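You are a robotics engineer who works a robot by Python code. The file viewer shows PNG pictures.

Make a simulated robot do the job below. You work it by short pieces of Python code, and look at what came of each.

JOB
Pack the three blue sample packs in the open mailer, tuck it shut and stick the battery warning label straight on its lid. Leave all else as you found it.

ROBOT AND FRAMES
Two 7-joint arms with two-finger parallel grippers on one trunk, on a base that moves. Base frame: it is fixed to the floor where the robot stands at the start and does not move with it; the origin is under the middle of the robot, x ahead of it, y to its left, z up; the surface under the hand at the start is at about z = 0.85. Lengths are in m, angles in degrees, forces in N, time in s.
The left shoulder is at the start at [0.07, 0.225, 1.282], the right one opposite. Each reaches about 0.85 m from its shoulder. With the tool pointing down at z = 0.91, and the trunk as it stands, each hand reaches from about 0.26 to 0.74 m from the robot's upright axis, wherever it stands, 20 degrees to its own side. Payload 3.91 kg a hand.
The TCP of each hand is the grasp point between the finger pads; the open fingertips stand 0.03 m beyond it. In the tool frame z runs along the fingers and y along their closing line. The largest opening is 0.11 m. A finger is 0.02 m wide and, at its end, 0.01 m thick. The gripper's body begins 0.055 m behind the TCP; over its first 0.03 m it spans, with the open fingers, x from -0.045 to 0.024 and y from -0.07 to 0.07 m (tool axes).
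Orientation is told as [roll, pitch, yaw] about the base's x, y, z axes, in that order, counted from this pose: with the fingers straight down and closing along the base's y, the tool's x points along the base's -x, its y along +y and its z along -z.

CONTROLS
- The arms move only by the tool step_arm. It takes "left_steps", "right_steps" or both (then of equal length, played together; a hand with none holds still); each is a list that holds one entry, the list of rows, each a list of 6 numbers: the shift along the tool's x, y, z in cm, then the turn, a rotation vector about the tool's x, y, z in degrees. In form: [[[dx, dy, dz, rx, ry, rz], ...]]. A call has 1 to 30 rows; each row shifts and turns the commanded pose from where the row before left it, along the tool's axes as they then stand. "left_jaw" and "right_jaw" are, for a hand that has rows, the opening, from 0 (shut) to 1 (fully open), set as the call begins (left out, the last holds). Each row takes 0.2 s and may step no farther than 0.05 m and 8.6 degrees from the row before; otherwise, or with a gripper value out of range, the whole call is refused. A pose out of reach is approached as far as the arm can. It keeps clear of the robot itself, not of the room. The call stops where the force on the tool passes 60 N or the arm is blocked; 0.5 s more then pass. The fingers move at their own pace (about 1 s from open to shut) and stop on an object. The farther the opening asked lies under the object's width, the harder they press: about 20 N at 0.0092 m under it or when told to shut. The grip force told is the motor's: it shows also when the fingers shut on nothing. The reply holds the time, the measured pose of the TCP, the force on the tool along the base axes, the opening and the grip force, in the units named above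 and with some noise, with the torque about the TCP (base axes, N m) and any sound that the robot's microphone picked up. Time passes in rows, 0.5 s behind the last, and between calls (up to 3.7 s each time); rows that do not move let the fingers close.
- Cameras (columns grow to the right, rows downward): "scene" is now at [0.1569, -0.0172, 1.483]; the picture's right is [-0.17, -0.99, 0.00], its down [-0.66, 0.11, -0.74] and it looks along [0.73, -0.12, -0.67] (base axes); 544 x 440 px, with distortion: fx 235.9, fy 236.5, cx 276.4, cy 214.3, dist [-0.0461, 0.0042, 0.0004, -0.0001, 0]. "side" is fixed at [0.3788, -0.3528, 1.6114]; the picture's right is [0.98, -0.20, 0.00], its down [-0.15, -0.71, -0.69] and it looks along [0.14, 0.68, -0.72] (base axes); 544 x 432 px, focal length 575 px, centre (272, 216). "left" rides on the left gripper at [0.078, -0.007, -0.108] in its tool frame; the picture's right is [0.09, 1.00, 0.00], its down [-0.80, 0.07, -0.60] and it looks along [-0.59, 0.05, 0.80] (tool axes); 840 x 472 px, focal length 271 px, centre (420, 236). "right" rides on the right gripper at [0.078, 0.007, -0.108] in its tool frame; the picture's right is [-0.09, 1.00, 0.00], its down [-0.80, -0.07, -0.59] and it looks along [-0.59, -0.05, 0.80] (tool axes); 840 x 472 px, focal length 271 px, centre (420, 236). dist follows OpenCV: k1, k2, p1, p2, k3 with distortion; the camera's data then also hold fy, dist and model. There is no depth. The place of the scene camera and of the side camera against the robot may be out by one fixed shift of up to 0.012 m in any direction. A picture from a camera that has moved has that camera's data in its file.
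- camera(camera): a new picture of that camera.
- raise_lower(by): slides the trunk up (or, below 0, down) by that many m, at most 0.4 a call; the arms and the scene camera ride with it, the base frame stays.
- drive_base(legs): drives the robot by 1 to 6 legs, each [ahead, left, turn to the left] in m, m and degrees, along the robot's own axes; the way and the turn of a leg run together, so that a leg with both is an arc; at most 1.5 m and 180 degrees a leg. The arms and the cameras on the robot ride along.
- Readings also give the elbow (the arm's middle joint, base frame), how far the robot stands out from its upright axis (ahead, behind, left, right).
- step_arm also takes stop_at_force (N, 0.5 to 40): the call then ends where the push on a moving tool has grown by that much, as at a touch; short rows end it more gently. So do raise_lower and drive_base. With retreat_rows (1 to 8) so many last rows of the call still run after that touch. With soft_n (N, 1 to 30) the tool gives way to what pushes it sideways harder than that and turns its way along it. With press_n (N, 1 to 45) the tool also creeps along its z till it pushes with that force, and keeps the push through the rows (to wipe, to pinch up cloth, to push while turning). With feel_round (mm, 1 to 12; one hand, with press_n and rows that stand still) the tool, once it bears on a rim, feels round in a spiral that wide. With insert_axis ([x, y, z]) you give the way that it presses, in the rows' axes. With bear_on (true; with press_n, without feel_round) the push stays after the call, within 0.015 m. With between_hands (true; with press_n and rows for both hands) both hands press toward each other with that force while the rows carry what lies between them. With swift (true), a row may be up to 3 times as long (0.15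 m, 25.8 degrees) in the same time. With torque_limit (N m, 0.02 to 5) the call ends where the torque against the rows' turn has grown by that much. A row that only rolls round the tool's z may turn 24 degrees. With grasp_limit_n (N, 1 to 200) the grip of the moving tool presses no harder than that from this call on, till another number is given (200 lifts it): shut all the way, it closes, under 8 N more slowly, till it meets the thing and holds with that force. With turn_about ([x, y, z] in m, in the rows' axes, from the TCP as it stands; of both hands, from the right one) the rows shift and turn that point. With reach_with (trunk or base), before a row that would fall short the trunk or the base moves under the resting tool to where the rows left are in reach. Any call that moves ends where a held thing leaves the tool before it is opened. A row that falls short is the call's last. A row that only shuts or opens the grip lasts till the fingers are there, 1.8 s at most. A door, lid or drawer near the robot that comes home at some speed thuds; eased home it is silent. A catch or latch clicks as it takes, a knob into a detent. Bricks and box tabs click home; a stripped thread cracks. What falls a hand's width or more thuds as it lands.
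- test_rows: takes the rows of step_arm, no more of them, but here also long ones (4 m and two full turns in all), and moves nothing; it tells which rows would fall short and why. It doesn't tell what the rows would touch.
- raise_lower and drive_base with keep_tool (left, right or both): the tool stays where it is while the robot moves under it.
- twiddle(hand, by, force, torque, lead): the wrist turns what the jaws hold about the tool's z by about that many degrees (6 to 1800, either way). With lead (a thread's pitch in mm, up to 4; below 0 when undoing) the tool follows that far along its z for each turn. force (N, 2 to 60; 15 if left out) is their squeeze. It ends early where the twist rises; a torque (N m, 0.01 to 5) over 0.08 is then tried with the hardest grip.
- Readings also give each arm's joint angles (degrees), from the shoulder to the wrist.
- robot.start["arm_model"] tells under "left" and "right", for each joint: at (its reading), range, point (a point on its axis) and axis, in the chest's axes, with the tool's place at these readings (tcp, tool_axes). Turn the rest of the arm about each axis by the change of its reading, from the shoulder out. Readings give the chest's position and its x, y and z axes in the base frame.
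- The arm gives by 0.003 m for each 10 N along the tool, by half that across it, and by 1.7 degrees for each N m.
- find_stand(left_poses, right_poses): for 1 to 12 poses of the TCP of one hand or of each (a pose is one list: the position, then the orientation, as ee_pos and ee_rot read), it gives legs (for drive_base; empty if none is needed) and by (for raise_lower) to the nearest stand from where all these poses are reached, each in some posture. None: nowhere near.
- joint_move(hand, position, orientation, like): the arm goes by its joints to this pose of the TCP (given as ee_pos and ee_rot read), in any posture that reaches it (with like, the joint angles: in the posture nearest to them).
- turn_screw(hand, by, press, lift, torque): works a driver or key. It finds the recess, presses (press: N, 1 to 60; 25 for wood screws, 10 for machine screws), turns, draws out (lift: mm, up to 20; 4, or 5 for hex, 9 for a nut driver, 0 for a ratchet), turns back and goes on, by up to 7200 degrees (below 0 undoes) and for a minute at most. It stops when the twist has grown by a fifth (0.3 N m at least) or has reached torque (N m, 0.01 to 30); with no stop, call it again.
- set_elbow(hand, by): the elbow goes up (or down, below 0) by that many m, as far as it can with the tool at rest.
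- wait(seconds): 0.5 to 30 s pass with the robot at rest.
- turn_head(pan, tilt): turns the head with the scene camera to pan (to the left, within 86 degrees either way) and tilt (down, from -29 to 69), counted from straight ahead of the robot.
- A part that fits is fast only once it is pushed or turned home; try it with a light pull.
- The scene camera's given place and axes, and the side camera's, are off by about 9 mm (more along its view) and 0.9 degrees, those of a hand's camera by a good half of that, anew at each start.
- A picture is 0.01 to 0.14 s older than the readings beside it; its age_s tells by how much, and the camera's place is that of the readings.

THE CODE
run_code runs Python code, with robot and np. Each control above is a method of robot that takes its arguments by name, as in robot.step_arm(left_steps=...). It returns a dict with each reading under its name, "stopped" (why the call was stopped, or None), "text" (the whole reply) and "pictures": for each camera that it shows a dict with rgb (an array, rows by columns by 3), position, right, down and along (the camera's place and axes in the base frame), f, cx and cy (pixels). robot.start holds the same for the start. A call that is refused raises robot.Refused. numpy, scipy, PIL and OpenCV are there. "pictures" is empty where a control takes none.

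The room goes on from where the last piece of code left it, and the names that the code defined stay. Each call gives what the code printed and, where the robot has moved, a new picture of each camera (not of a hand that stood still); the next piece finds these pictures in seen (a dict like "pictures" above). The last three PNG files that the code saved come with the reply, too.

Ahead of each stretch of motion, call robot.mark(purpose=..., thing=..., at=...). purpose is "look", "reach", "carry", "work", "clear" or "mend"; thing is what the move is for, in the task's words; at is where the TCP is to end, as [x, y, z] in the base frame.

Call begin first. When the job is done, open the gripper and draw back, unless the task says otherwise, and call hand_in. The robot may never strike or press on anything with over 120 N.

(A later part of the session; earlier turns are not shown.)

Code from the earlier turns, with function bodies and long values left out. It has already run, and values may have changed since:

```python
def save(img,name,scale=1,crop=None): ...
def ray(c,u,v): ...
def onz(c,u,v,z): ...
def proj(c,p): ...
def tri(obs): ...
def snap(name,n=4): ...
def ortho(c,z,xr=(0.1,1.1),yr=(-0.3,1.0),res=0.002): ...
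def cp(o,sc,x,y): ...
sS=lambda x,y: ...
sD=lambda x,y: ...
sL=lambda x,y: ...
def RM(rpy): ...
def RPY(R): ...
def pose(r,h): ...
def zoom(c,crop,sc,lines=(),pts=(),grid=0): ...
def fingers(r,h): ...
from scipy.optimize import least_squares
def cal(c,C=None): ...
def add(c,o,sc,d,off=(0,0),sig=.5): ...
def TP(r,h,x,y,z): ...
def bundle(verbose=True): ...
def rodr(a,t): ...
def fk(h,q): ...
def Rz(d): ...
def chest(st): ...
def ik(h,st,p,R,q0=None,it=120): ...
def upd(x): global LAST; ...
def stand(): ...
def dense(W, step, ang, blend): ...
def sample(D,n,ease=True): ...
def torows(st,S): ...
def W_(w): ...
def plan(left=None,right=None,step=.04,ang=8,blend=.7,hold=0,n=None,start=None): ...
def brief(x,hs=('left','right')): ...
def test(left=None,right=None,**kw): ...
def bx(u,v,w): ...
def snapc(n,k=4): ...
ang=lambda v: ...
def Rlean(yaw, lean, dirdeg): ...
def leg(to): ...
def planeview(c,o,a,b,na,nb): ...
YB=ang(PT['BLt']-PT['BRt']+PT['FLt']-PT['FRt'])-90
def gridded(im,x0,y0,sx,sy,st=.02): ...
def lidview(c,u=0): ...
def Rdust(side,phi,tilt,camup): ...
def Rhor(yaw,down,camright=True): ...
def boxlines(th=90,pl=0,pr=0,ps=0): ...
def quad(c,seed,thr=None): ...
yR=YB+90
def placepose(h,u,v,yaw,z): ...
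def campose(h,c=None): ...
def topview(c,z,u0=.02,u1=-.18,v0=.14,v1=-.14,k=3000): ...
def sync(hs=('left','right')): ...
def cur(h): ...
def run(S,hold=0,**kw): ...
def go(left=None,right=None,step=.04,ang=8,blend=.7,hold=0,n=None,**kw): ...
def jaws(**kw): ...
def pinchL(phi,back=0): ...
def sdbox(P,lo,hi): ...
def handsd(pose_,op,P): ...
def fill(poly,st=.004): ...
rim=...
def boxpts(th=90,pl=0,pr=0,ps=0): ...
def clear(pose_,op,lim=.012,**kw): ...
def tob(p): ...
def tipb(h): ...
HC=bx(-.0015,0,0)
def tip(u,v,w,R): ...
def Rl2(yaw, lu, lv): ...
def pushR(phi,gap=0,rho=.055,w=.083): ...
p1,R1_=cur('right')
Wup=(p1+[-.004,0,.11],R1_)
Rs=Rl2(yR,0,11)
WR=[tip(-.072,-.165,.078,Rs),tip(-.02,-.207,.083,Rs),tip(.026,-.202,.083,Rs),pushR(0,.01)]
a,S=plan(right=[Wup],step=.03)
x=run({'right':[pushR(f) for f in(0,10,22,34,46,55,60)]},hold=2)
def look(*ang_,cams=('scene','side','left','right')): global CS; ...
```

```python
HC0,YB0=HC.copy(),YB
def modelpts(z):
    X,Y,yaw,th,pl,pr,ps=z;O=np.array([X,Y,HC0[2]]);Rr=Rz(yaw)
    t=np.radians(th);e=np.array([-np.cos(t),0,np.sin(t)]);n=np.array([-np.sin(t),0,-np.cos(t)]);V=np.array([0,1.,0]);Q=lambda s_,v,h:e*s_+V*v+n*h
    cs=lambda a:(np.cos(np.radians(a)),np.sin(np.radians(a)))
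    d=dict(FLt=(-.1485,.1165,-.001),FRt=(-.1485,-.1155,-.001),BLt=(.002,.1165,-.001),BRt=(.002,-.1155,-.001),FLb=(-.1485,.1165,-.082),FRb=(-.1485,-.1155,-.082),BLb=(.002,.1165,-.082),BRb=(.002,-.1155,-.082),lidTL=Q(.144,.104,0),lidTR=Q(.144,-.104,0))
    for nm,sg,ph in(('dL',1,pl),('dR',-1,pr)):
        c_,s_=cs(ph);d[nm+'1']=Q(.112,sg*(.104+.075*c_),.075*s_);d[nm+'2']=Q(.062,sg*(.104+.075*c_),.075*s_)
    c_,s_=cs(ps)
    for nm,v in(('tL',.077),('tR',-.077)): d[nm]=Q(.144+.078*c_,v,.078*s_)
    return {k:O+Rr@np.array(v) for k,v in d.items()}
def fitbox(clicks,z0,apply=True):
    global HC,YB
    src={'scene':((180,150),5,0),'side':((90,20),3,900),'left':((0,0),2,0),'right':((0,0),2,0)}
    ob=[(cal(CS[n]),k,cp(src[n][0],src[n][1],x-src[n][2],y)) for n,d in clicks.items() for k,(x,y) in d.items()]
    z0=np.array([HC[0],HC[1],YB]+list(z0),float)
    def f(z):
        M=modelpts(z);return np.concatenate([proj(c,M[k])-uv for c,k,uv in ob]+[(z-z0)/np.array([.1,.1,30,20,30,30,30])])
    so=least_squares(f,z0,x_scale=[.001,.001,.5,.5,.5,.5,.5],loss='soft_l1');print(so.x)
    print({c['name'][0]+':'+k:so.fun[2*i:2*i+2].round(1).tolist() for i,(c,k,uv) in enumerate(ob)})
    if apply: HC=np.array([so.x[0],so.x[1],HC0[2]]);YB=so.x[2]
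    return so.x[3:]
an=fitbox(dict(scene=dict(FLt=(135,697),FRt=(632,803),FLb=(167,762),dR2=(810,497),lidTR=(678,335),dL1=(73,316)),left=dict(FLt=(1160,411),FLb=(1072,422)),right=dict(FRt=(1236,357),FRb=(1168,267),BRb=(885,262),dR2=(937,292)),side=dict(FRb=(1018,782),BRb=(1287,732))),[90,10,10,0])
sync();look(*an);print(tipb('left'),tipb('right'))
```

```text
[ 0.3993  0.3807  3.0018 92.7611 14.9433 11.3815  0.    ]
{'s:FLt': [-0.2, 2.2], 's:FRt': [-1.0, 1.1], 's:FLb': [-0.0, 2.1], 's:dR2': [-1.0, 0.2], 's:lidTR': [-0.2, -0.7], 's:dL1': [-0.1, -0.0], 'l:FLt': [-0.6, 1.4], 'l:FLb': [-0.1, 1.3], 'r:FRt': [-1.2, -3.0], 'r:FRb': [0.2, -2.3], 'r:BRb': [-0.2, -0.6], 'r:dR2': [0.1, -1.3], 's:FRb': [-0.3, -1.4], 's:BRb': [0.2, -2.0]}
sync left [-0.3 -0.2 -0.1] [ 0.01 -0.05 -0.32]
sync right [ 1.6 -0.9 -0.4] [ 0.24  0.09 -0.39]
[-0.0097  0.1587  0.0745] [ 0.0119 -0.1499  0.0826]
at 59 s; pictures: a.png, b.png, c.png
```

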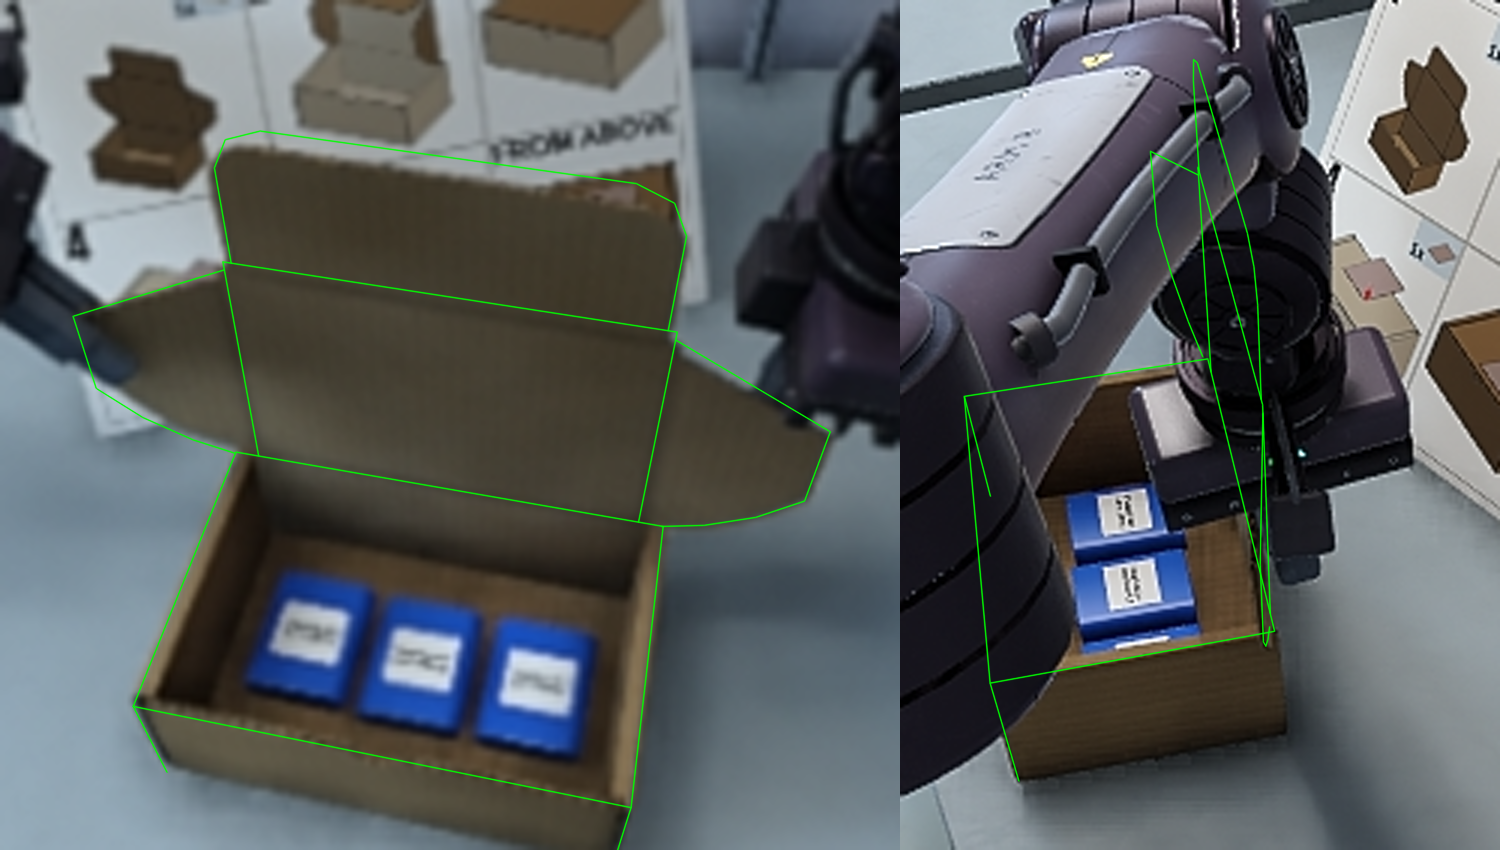

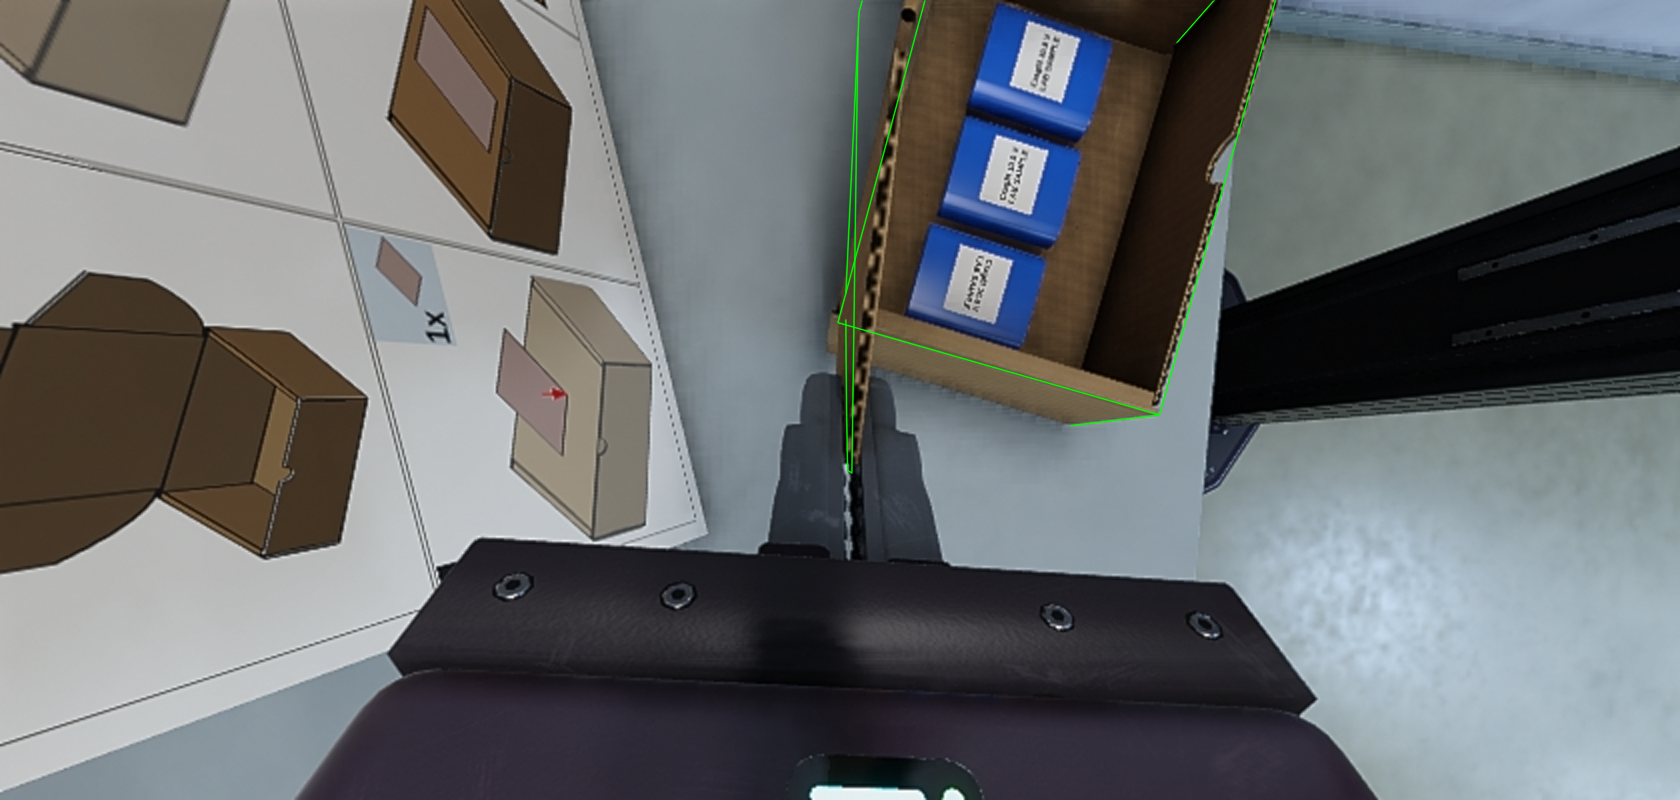

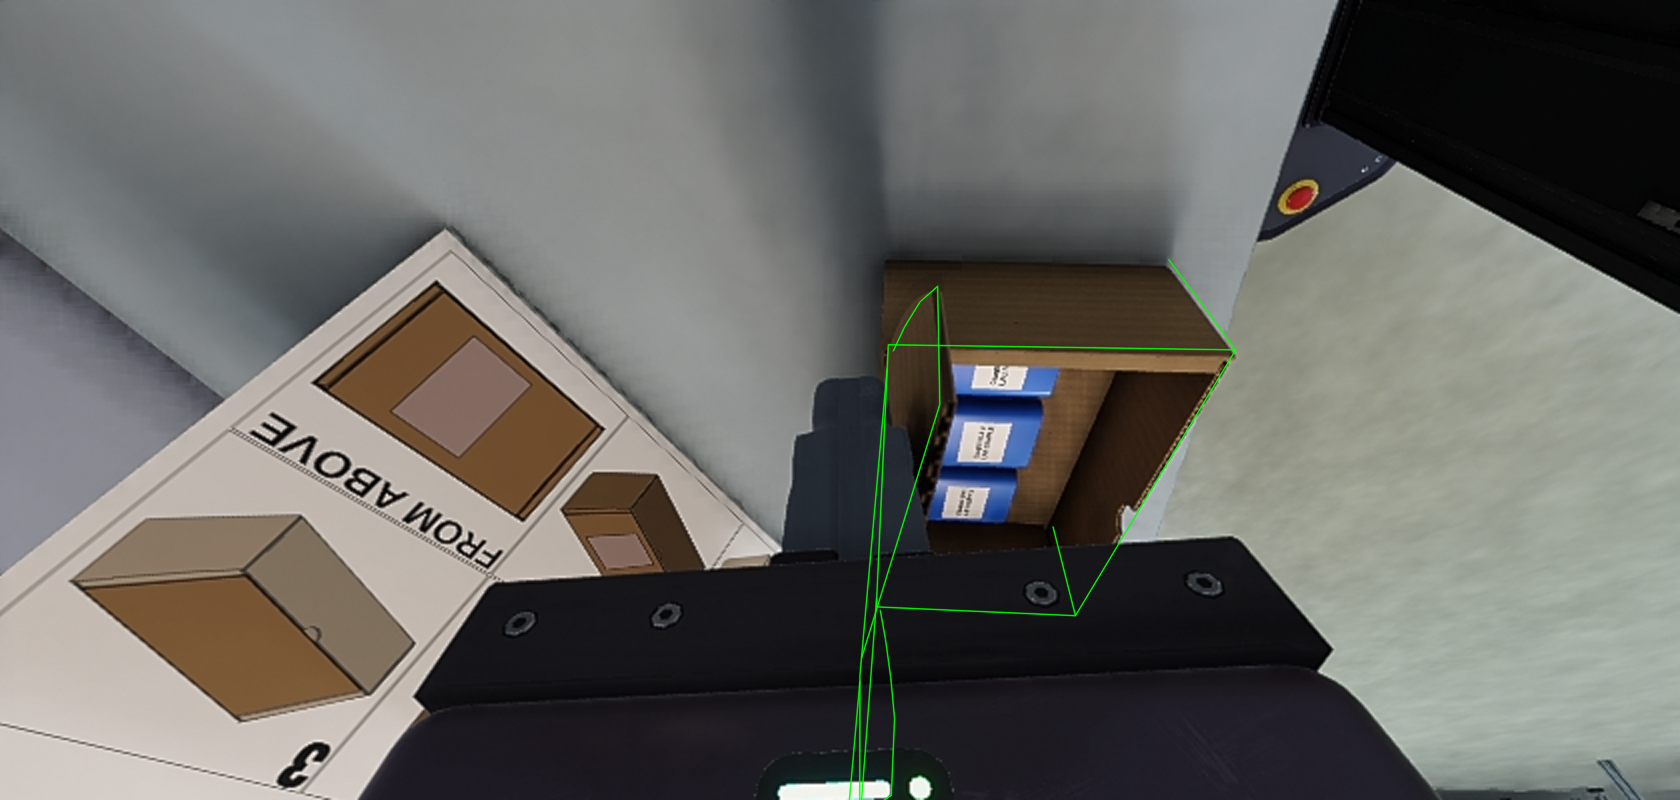

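```python
HC=np.array([.4000,.3815,HC0[2]])
def pinchR(phi,back=0,tilt=15):
    R,er=Rdust(-1,phi,tilt,False);return bx(0,-.104,.08)+er*.052-R[:,2]*(.03+back),R
robot.mark(purpose='mend',thing='right dust flap of the mailer',at=pinchR(3)[0].tolist())
p1,R1_=cur('right')
x=go(right=[(p1-R1_[:,2]*.052+Rz(YB)@np.array([.005,-.006,0]),R1_)],step=.02)
if not x['stopped']: x=go(right=[pinchR(3,.052)],n=3,right_jaw=.3)
```

```text
t 59.6 stopped: None | base [-0.0862, 0.2494, 14.3] chest z 1.2798
  right [0.4178, 0.2091, 1.0969] [-4.8, -10.2, 97.7] F [0.0, -0.9, 0.1] T [0.04, 0.01, -0.01] open 0.0001 15.4 q [120.5, 46.7, -113.4, 110.7, -70.4, 17.8, 71.8]
  > right joints allow a turn about the tool's z of: [100.0, -250.0]
t 60.7 stopped: None | base [-0.0862, 0.2494, 14.3] chest z 1.2798
  right [0.404, 0.204, 1.092] [0.0, -15.0, 90.4] F [0.0, 0.1, 0.4] T [0.01, 0.02, 0.01] open 0.033 0.0 q [118.7, 51.9, -111.9, 113.1, -69.0, 20.1, 77.4]
  > right joints allow a turn about the tool's z of: [100.0, -260.0]
at 61 s; pictures: scene, right, side
```

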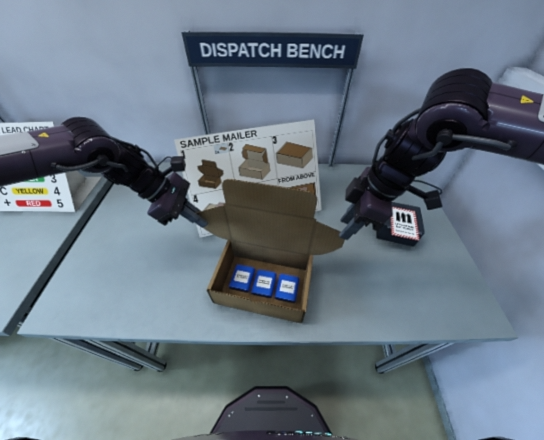

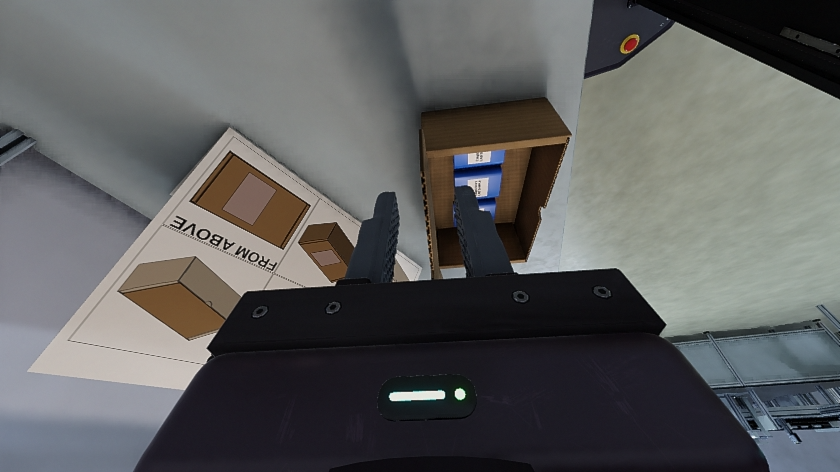

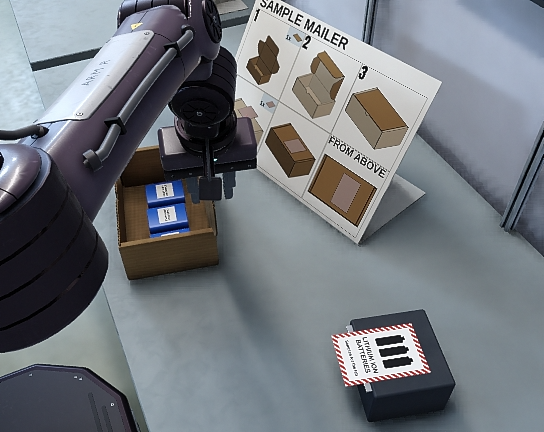

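```python
sync();look(90,11,0,0);print(tipb('left'),tipb('right'))
```

```text
sync left [0.6 0.7 0.8] [0.04 0.23 0.15]
sync right [-0.4 -0.   0.7] [-0.07  0.15  0.31]
[-0.0099  0.1586  0.0753] [-0.004  -0.1694  0.1309]
at 61 s; pictures: a.png, b.png, c.png
```

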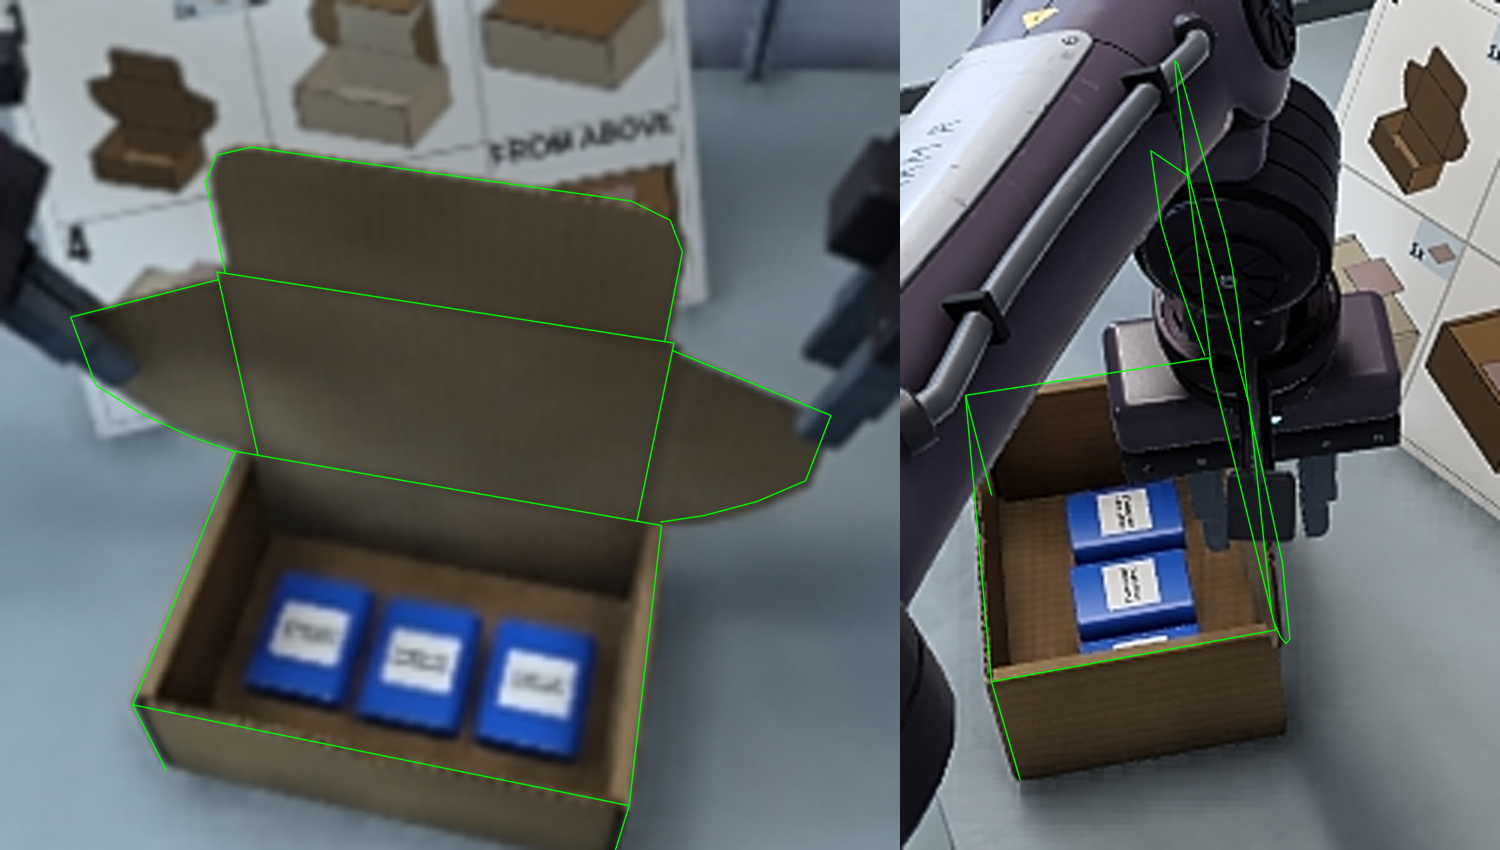

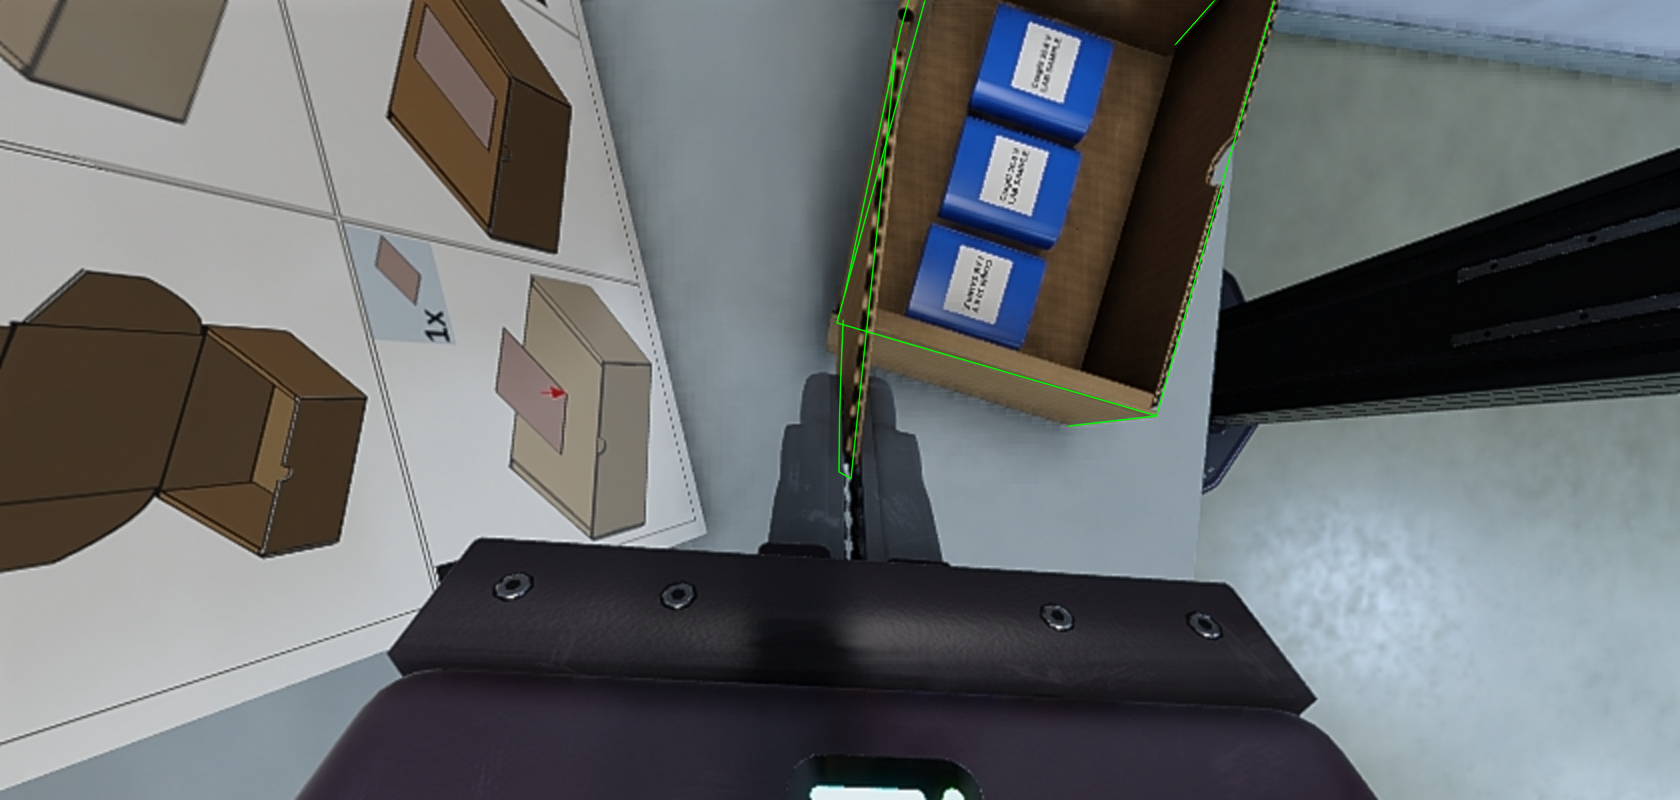

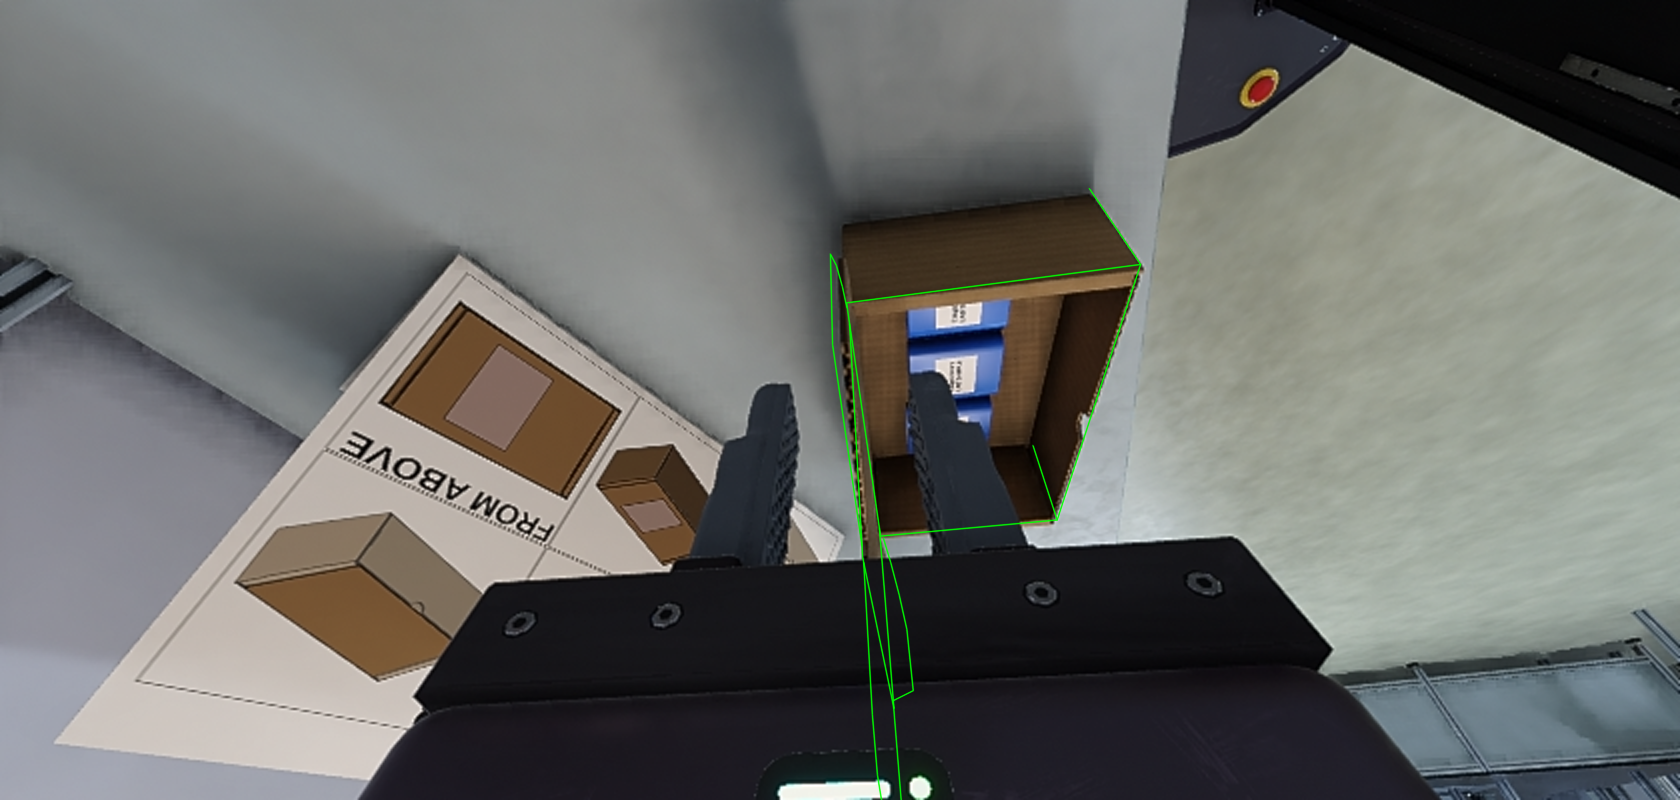

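```python
x=go(right=[pinchR(2)],step=.018,right_jaw=.2)
if not x['stopped']: x=jaws(right_jaw=0)
```

```text
t 61.7 stopped: None | base [-0.0862, 0.2494, 14.3] chest z 1.2798
  right [0.4057, 0.2172, 1.041] [-0.3, -15.0, 90.9] F [-0.1, -0.3, 0.8] T [0.0, 0.01, 0.03] open 0.0218 0.0 q [111.7, 49.2, -113.5, 111.5, -63.6, 13.8, 77.1]
  > right joints allow a turn about the tool's z of: [100.0, -260.0]
t 62.7 stopped: None | base [-0.0862, 0.2494, 14.3] chest z 1.2797
  right [0.405, 0.2178, 1.0422] [-0.2, -14.9, 90.9] F [0.3, 1.1, -0.6] T [0.05, 0.03, 0.03] open 0.0024 20.0 q [111.7, 49.3, -113.4, 111.6, -63.7, 14.0, 77.0]
  > left_mean force: [0.16, -0.17, 0.09]
  > right_mean force: [-0.39, 0.11, 0.11]
  > right joints allow a turn about the tool's z of: [100.0, -260.0]
at 63 s; pictures: scene, right, side
```

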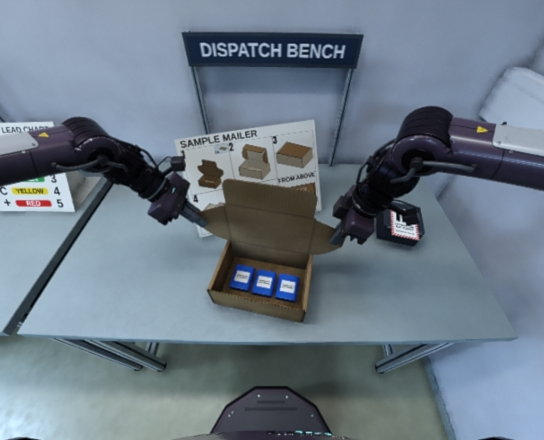

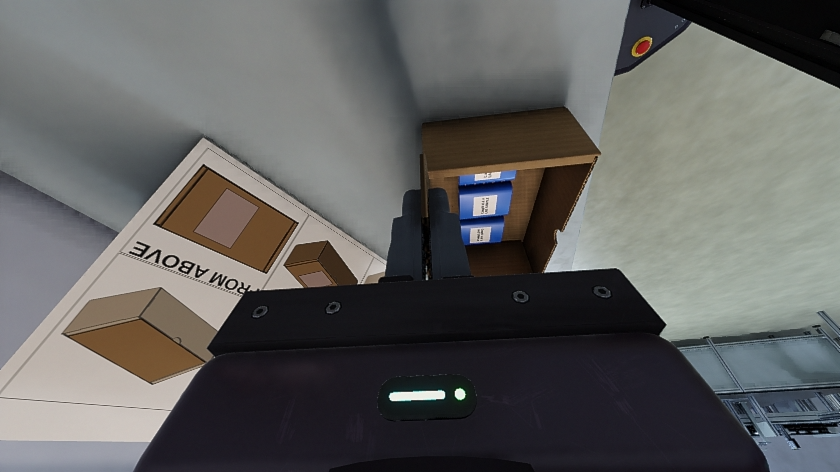

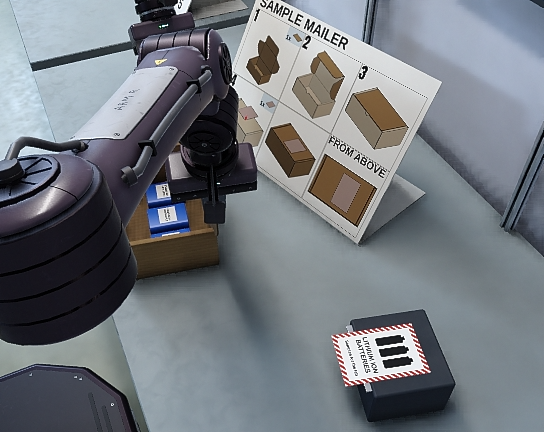

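```python
sync();print(tipb('left'),tipb('right'))
def about(P,c,deg,ax=(0,0,1)):
    Q=rodr(np.array(ax,float),np.radians(deg));return c+Q@(P[0]-c),Q@P[1]
cL=bx(0,.104,0);cR=bx(0,-.104,0);dY=YB0-YB;PL0=cur('left');PR0=cur('right')
def tests(S): print(robot.test_rows(**{h+'_steps':[torows(cur(h),S[h])] for h in S})['text'])
def both(fL,fR,n):
    w=np.ones(n);w[0]=w[-1]=.4;f=np.cumsum(w)/w.sum();g=np.clip(f*2.2,0,1);g=g*g*(3-2*g)
    return {'left':[about(PL0,cL,fL*k) for k in f],'right':[about(about(PR0,cR,-(fR-2)*k),cL,dY*j) for k,j in zip(f,g)]}
for fL,fR in((70,80),(70,95),(60,105),(60,125)):
    print(fL,fR,end=' ');tests(both(fL,fR,18))
```

```text
sync left [ 0.1  0.2 -0. ] [ 0.01 -0.    0.02]
sync right [-0.1  0.8  2. ] [-0.11 -0.03 -0.21]
[-0.0098  0.1588  0.0753] [-0.0018 -0.1552  0.0819]
70 80 every row is in reach
70 95 every row is in reach
60 105 right hand would fall short: row 16, 17 (row 16: joint 5, 7 at its end (1 is at the shoulder); short by 0.004 m and 3.0 degrees; another posture of the arm reaches the last pose; with reach_with the robot looks for a place from which the rows are in reach)
60 125 right hand would fall short: row 14, 15, 16, 17 (row 14: joint 5, 7 at its end (1 is at the shoulder); short by 0.008 m and 7.0 degrees; another posture of the arm reaches the last pose; with reach_with the robot looks for a place from which the rows are in reach)
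at 63 s; pictures: scene, side
```

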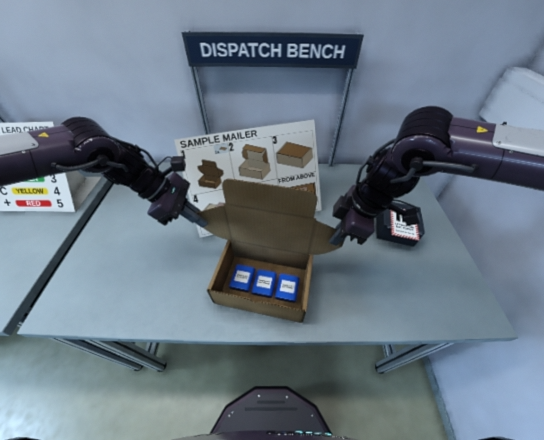

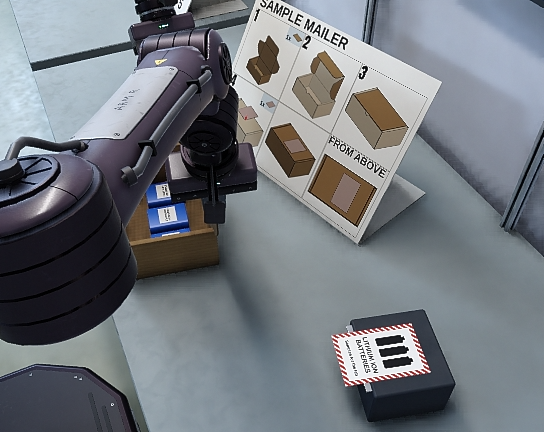

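```python
S=both(62,88,15)
robot.mark(purpose='work',thing='both dust flaps of the mailer',at=S['right'][-1][0].tolist())
x=run(S,hold=2,stop_at_force=12)
if not x['stopped']: HC=about((HC,np.eye(3)),cL,dY)[0];YB=YB0
```

```text
t 66.9 stopped: None | base [-0.0862, 0.2494, 14.3] chest z 1.2787
  left [0.3247, 0.5027, 1.0318] [0.0, 35.1, 166.1] F [-1.5, 1.3, -0.8] T [0.0, -0.03, -0.04] open 0.0024 20.3 q [110.3, 60.1, -118.7, 131.3, -47.2, -21.8, -54.9]
  right [0.3881, 0.2649, 1.0415] [-0.1, -15.3, 15.8] F [2.1, -2.0, 1.5] T [-0.01, 0.01, -0.08] open 0.0024 20.3 q [108.4, 33.6, -106.8, 115.4, -74.9, -4.2, 169.4]
  > left_mean force: [-1.43, 0.69, 0.06]
  > right_mean force: [1.64, -2.36, 1.64]
  > left joints allow a turn about the tool's z of: [120.0, -230.0]
  > right joints allow a turn about the tool's z of: [0.0, -350.0]
at 67 s; pictures: scene, right, left, side
```

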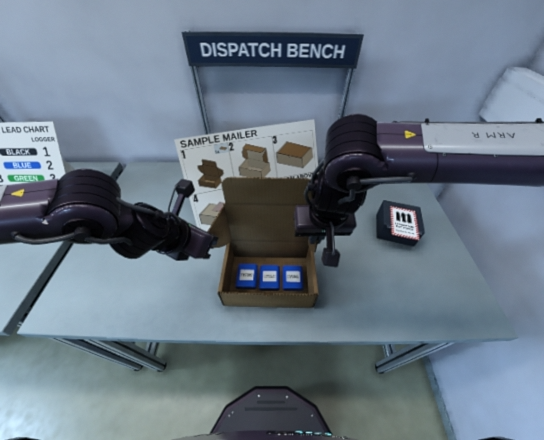

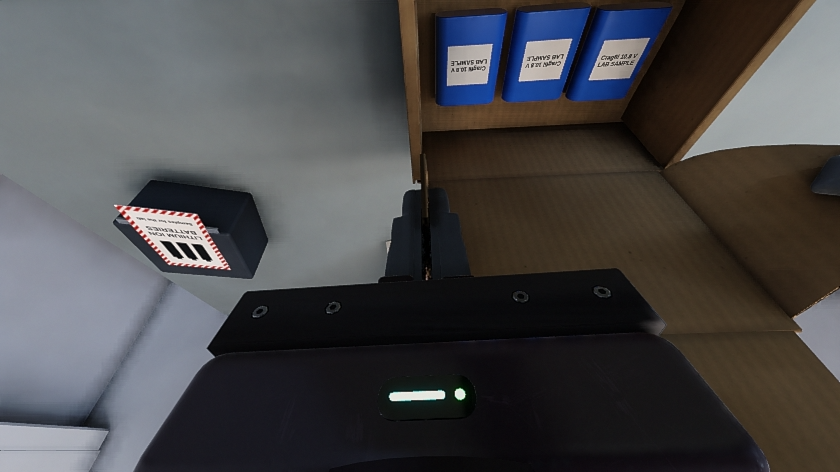

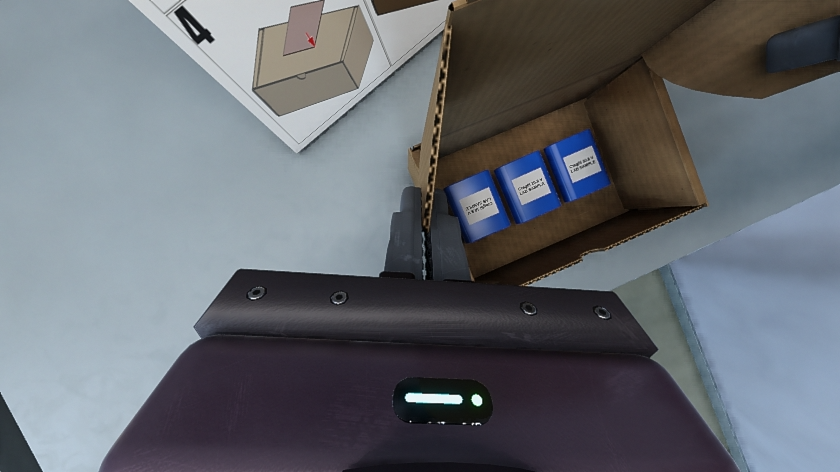

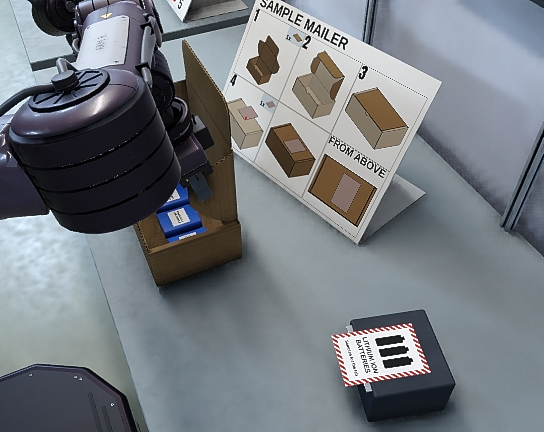

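```python
sync();look(90,62,88,0);print(HC,YB,tipb('left'),tipb('right'))
```

```text
sync left [-1.4  0.1 -1. ] [ 0.09 -0.05  0.04]
sync right [-0.8 -2.2 -1.7] [ 0.05 -0.37 -0.1 ]
[0.4199 0.3845 0.9322] 14.0824697383173 [-0.05    0.1314  0.0743] [-0.0524 -0.1078  0.0803]
at 67 s; pictures: a.png, b.png, c.png
```

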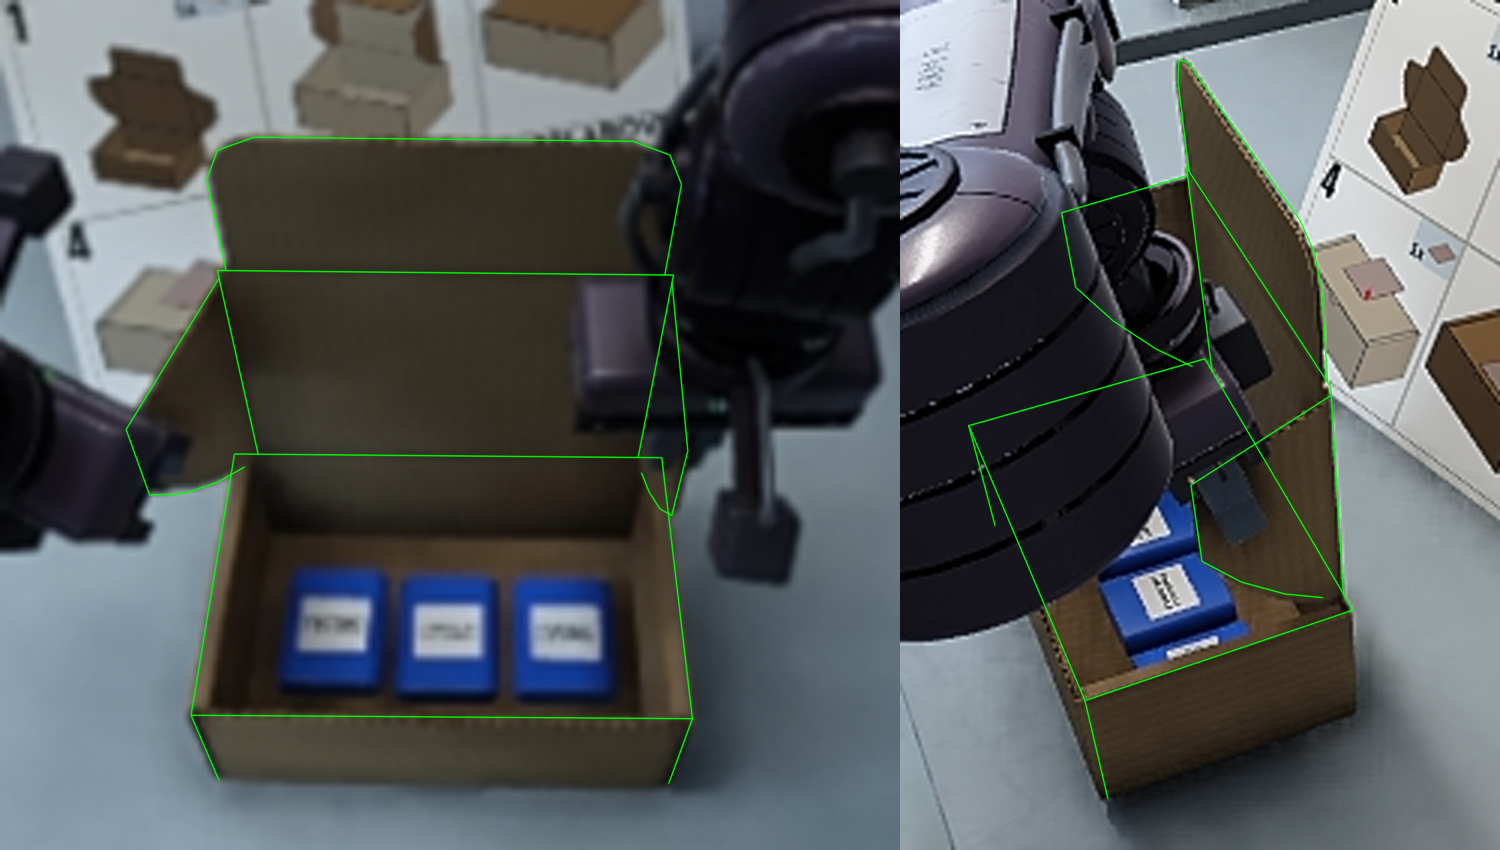

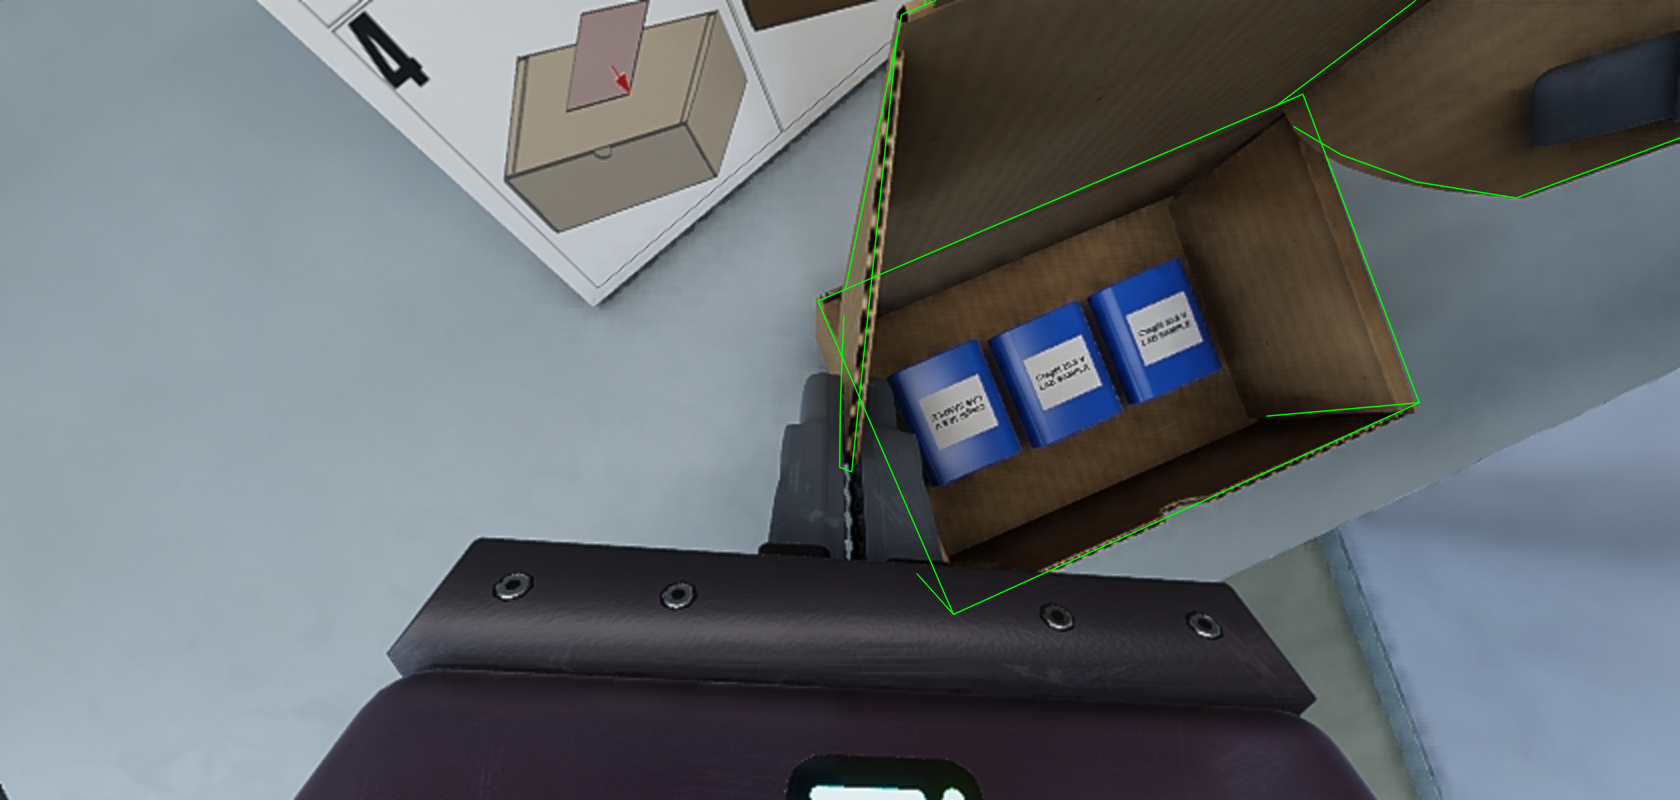

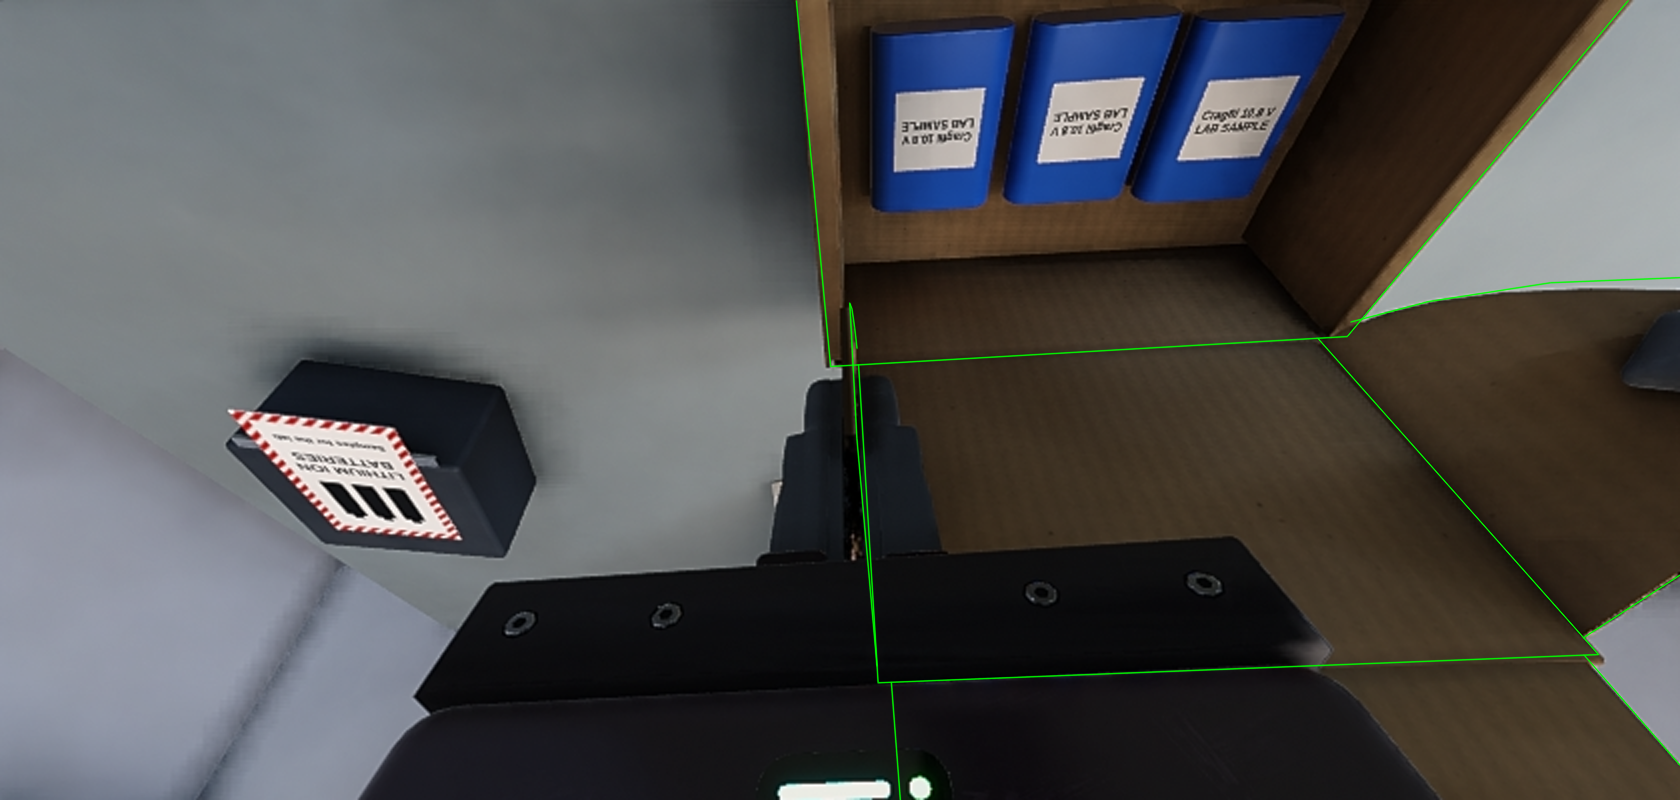

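```python
x=jaws(right_jaw=.6)
```

```text
t 68.1 stopped: None | base [-0.0862, 0.2494, 14.3] chest z 1.2788
  right [0.3876, 0.2654, 1.0411] [-0.3, -15.1, 16.1] F [0.3, -1.4, -0.1] T [0.03, -0.01, 0.01] open 0.0667 0.5 q [108.3, 33.6, -106.7, 115.3, -74.9, -4.0, 169.0]
  > left_mean force: [-0.59, 0.94, -0.23]
  > right_mean force: [0.93, -1.25, 0.47]
  > right joints allow a turn about the tool's z of: [0.0, -350.0]
at 68 s; pictures: scene, right, side
```

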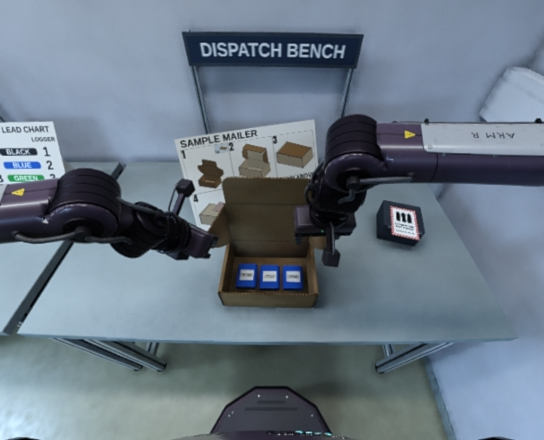

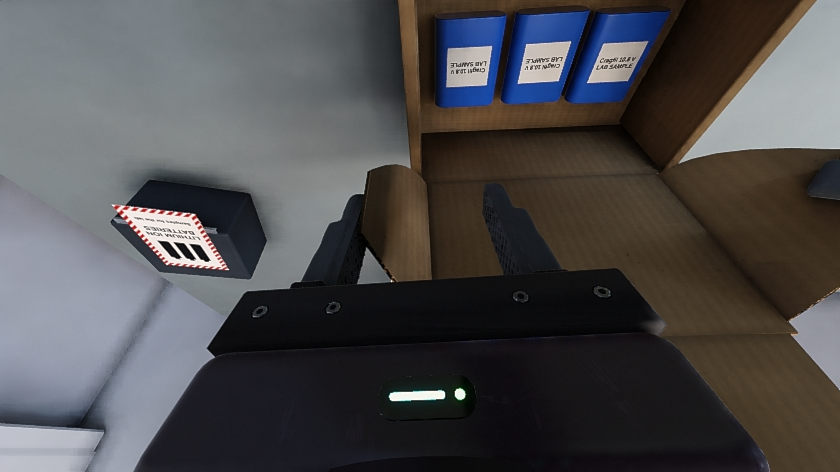

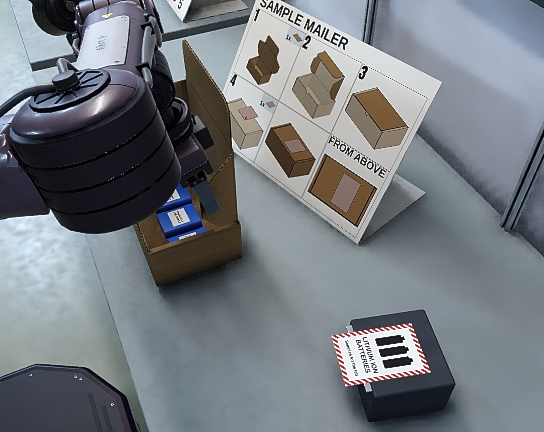

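```python
sync();look(90,62,70,0);print(tipb('left'),tipb('right'))
```

```text
sync left [-0.   0.2  0.3] [-0.02  0.22 -0.17]
sync right [-1.3  1.4 -0.6] [-0.    0.18  0.32]
[-0.0501  0.1315  0.0746] [-0.0534 -0.1061  0.0796]
at 68 s; pictures: a.png, b.png, c.png
```

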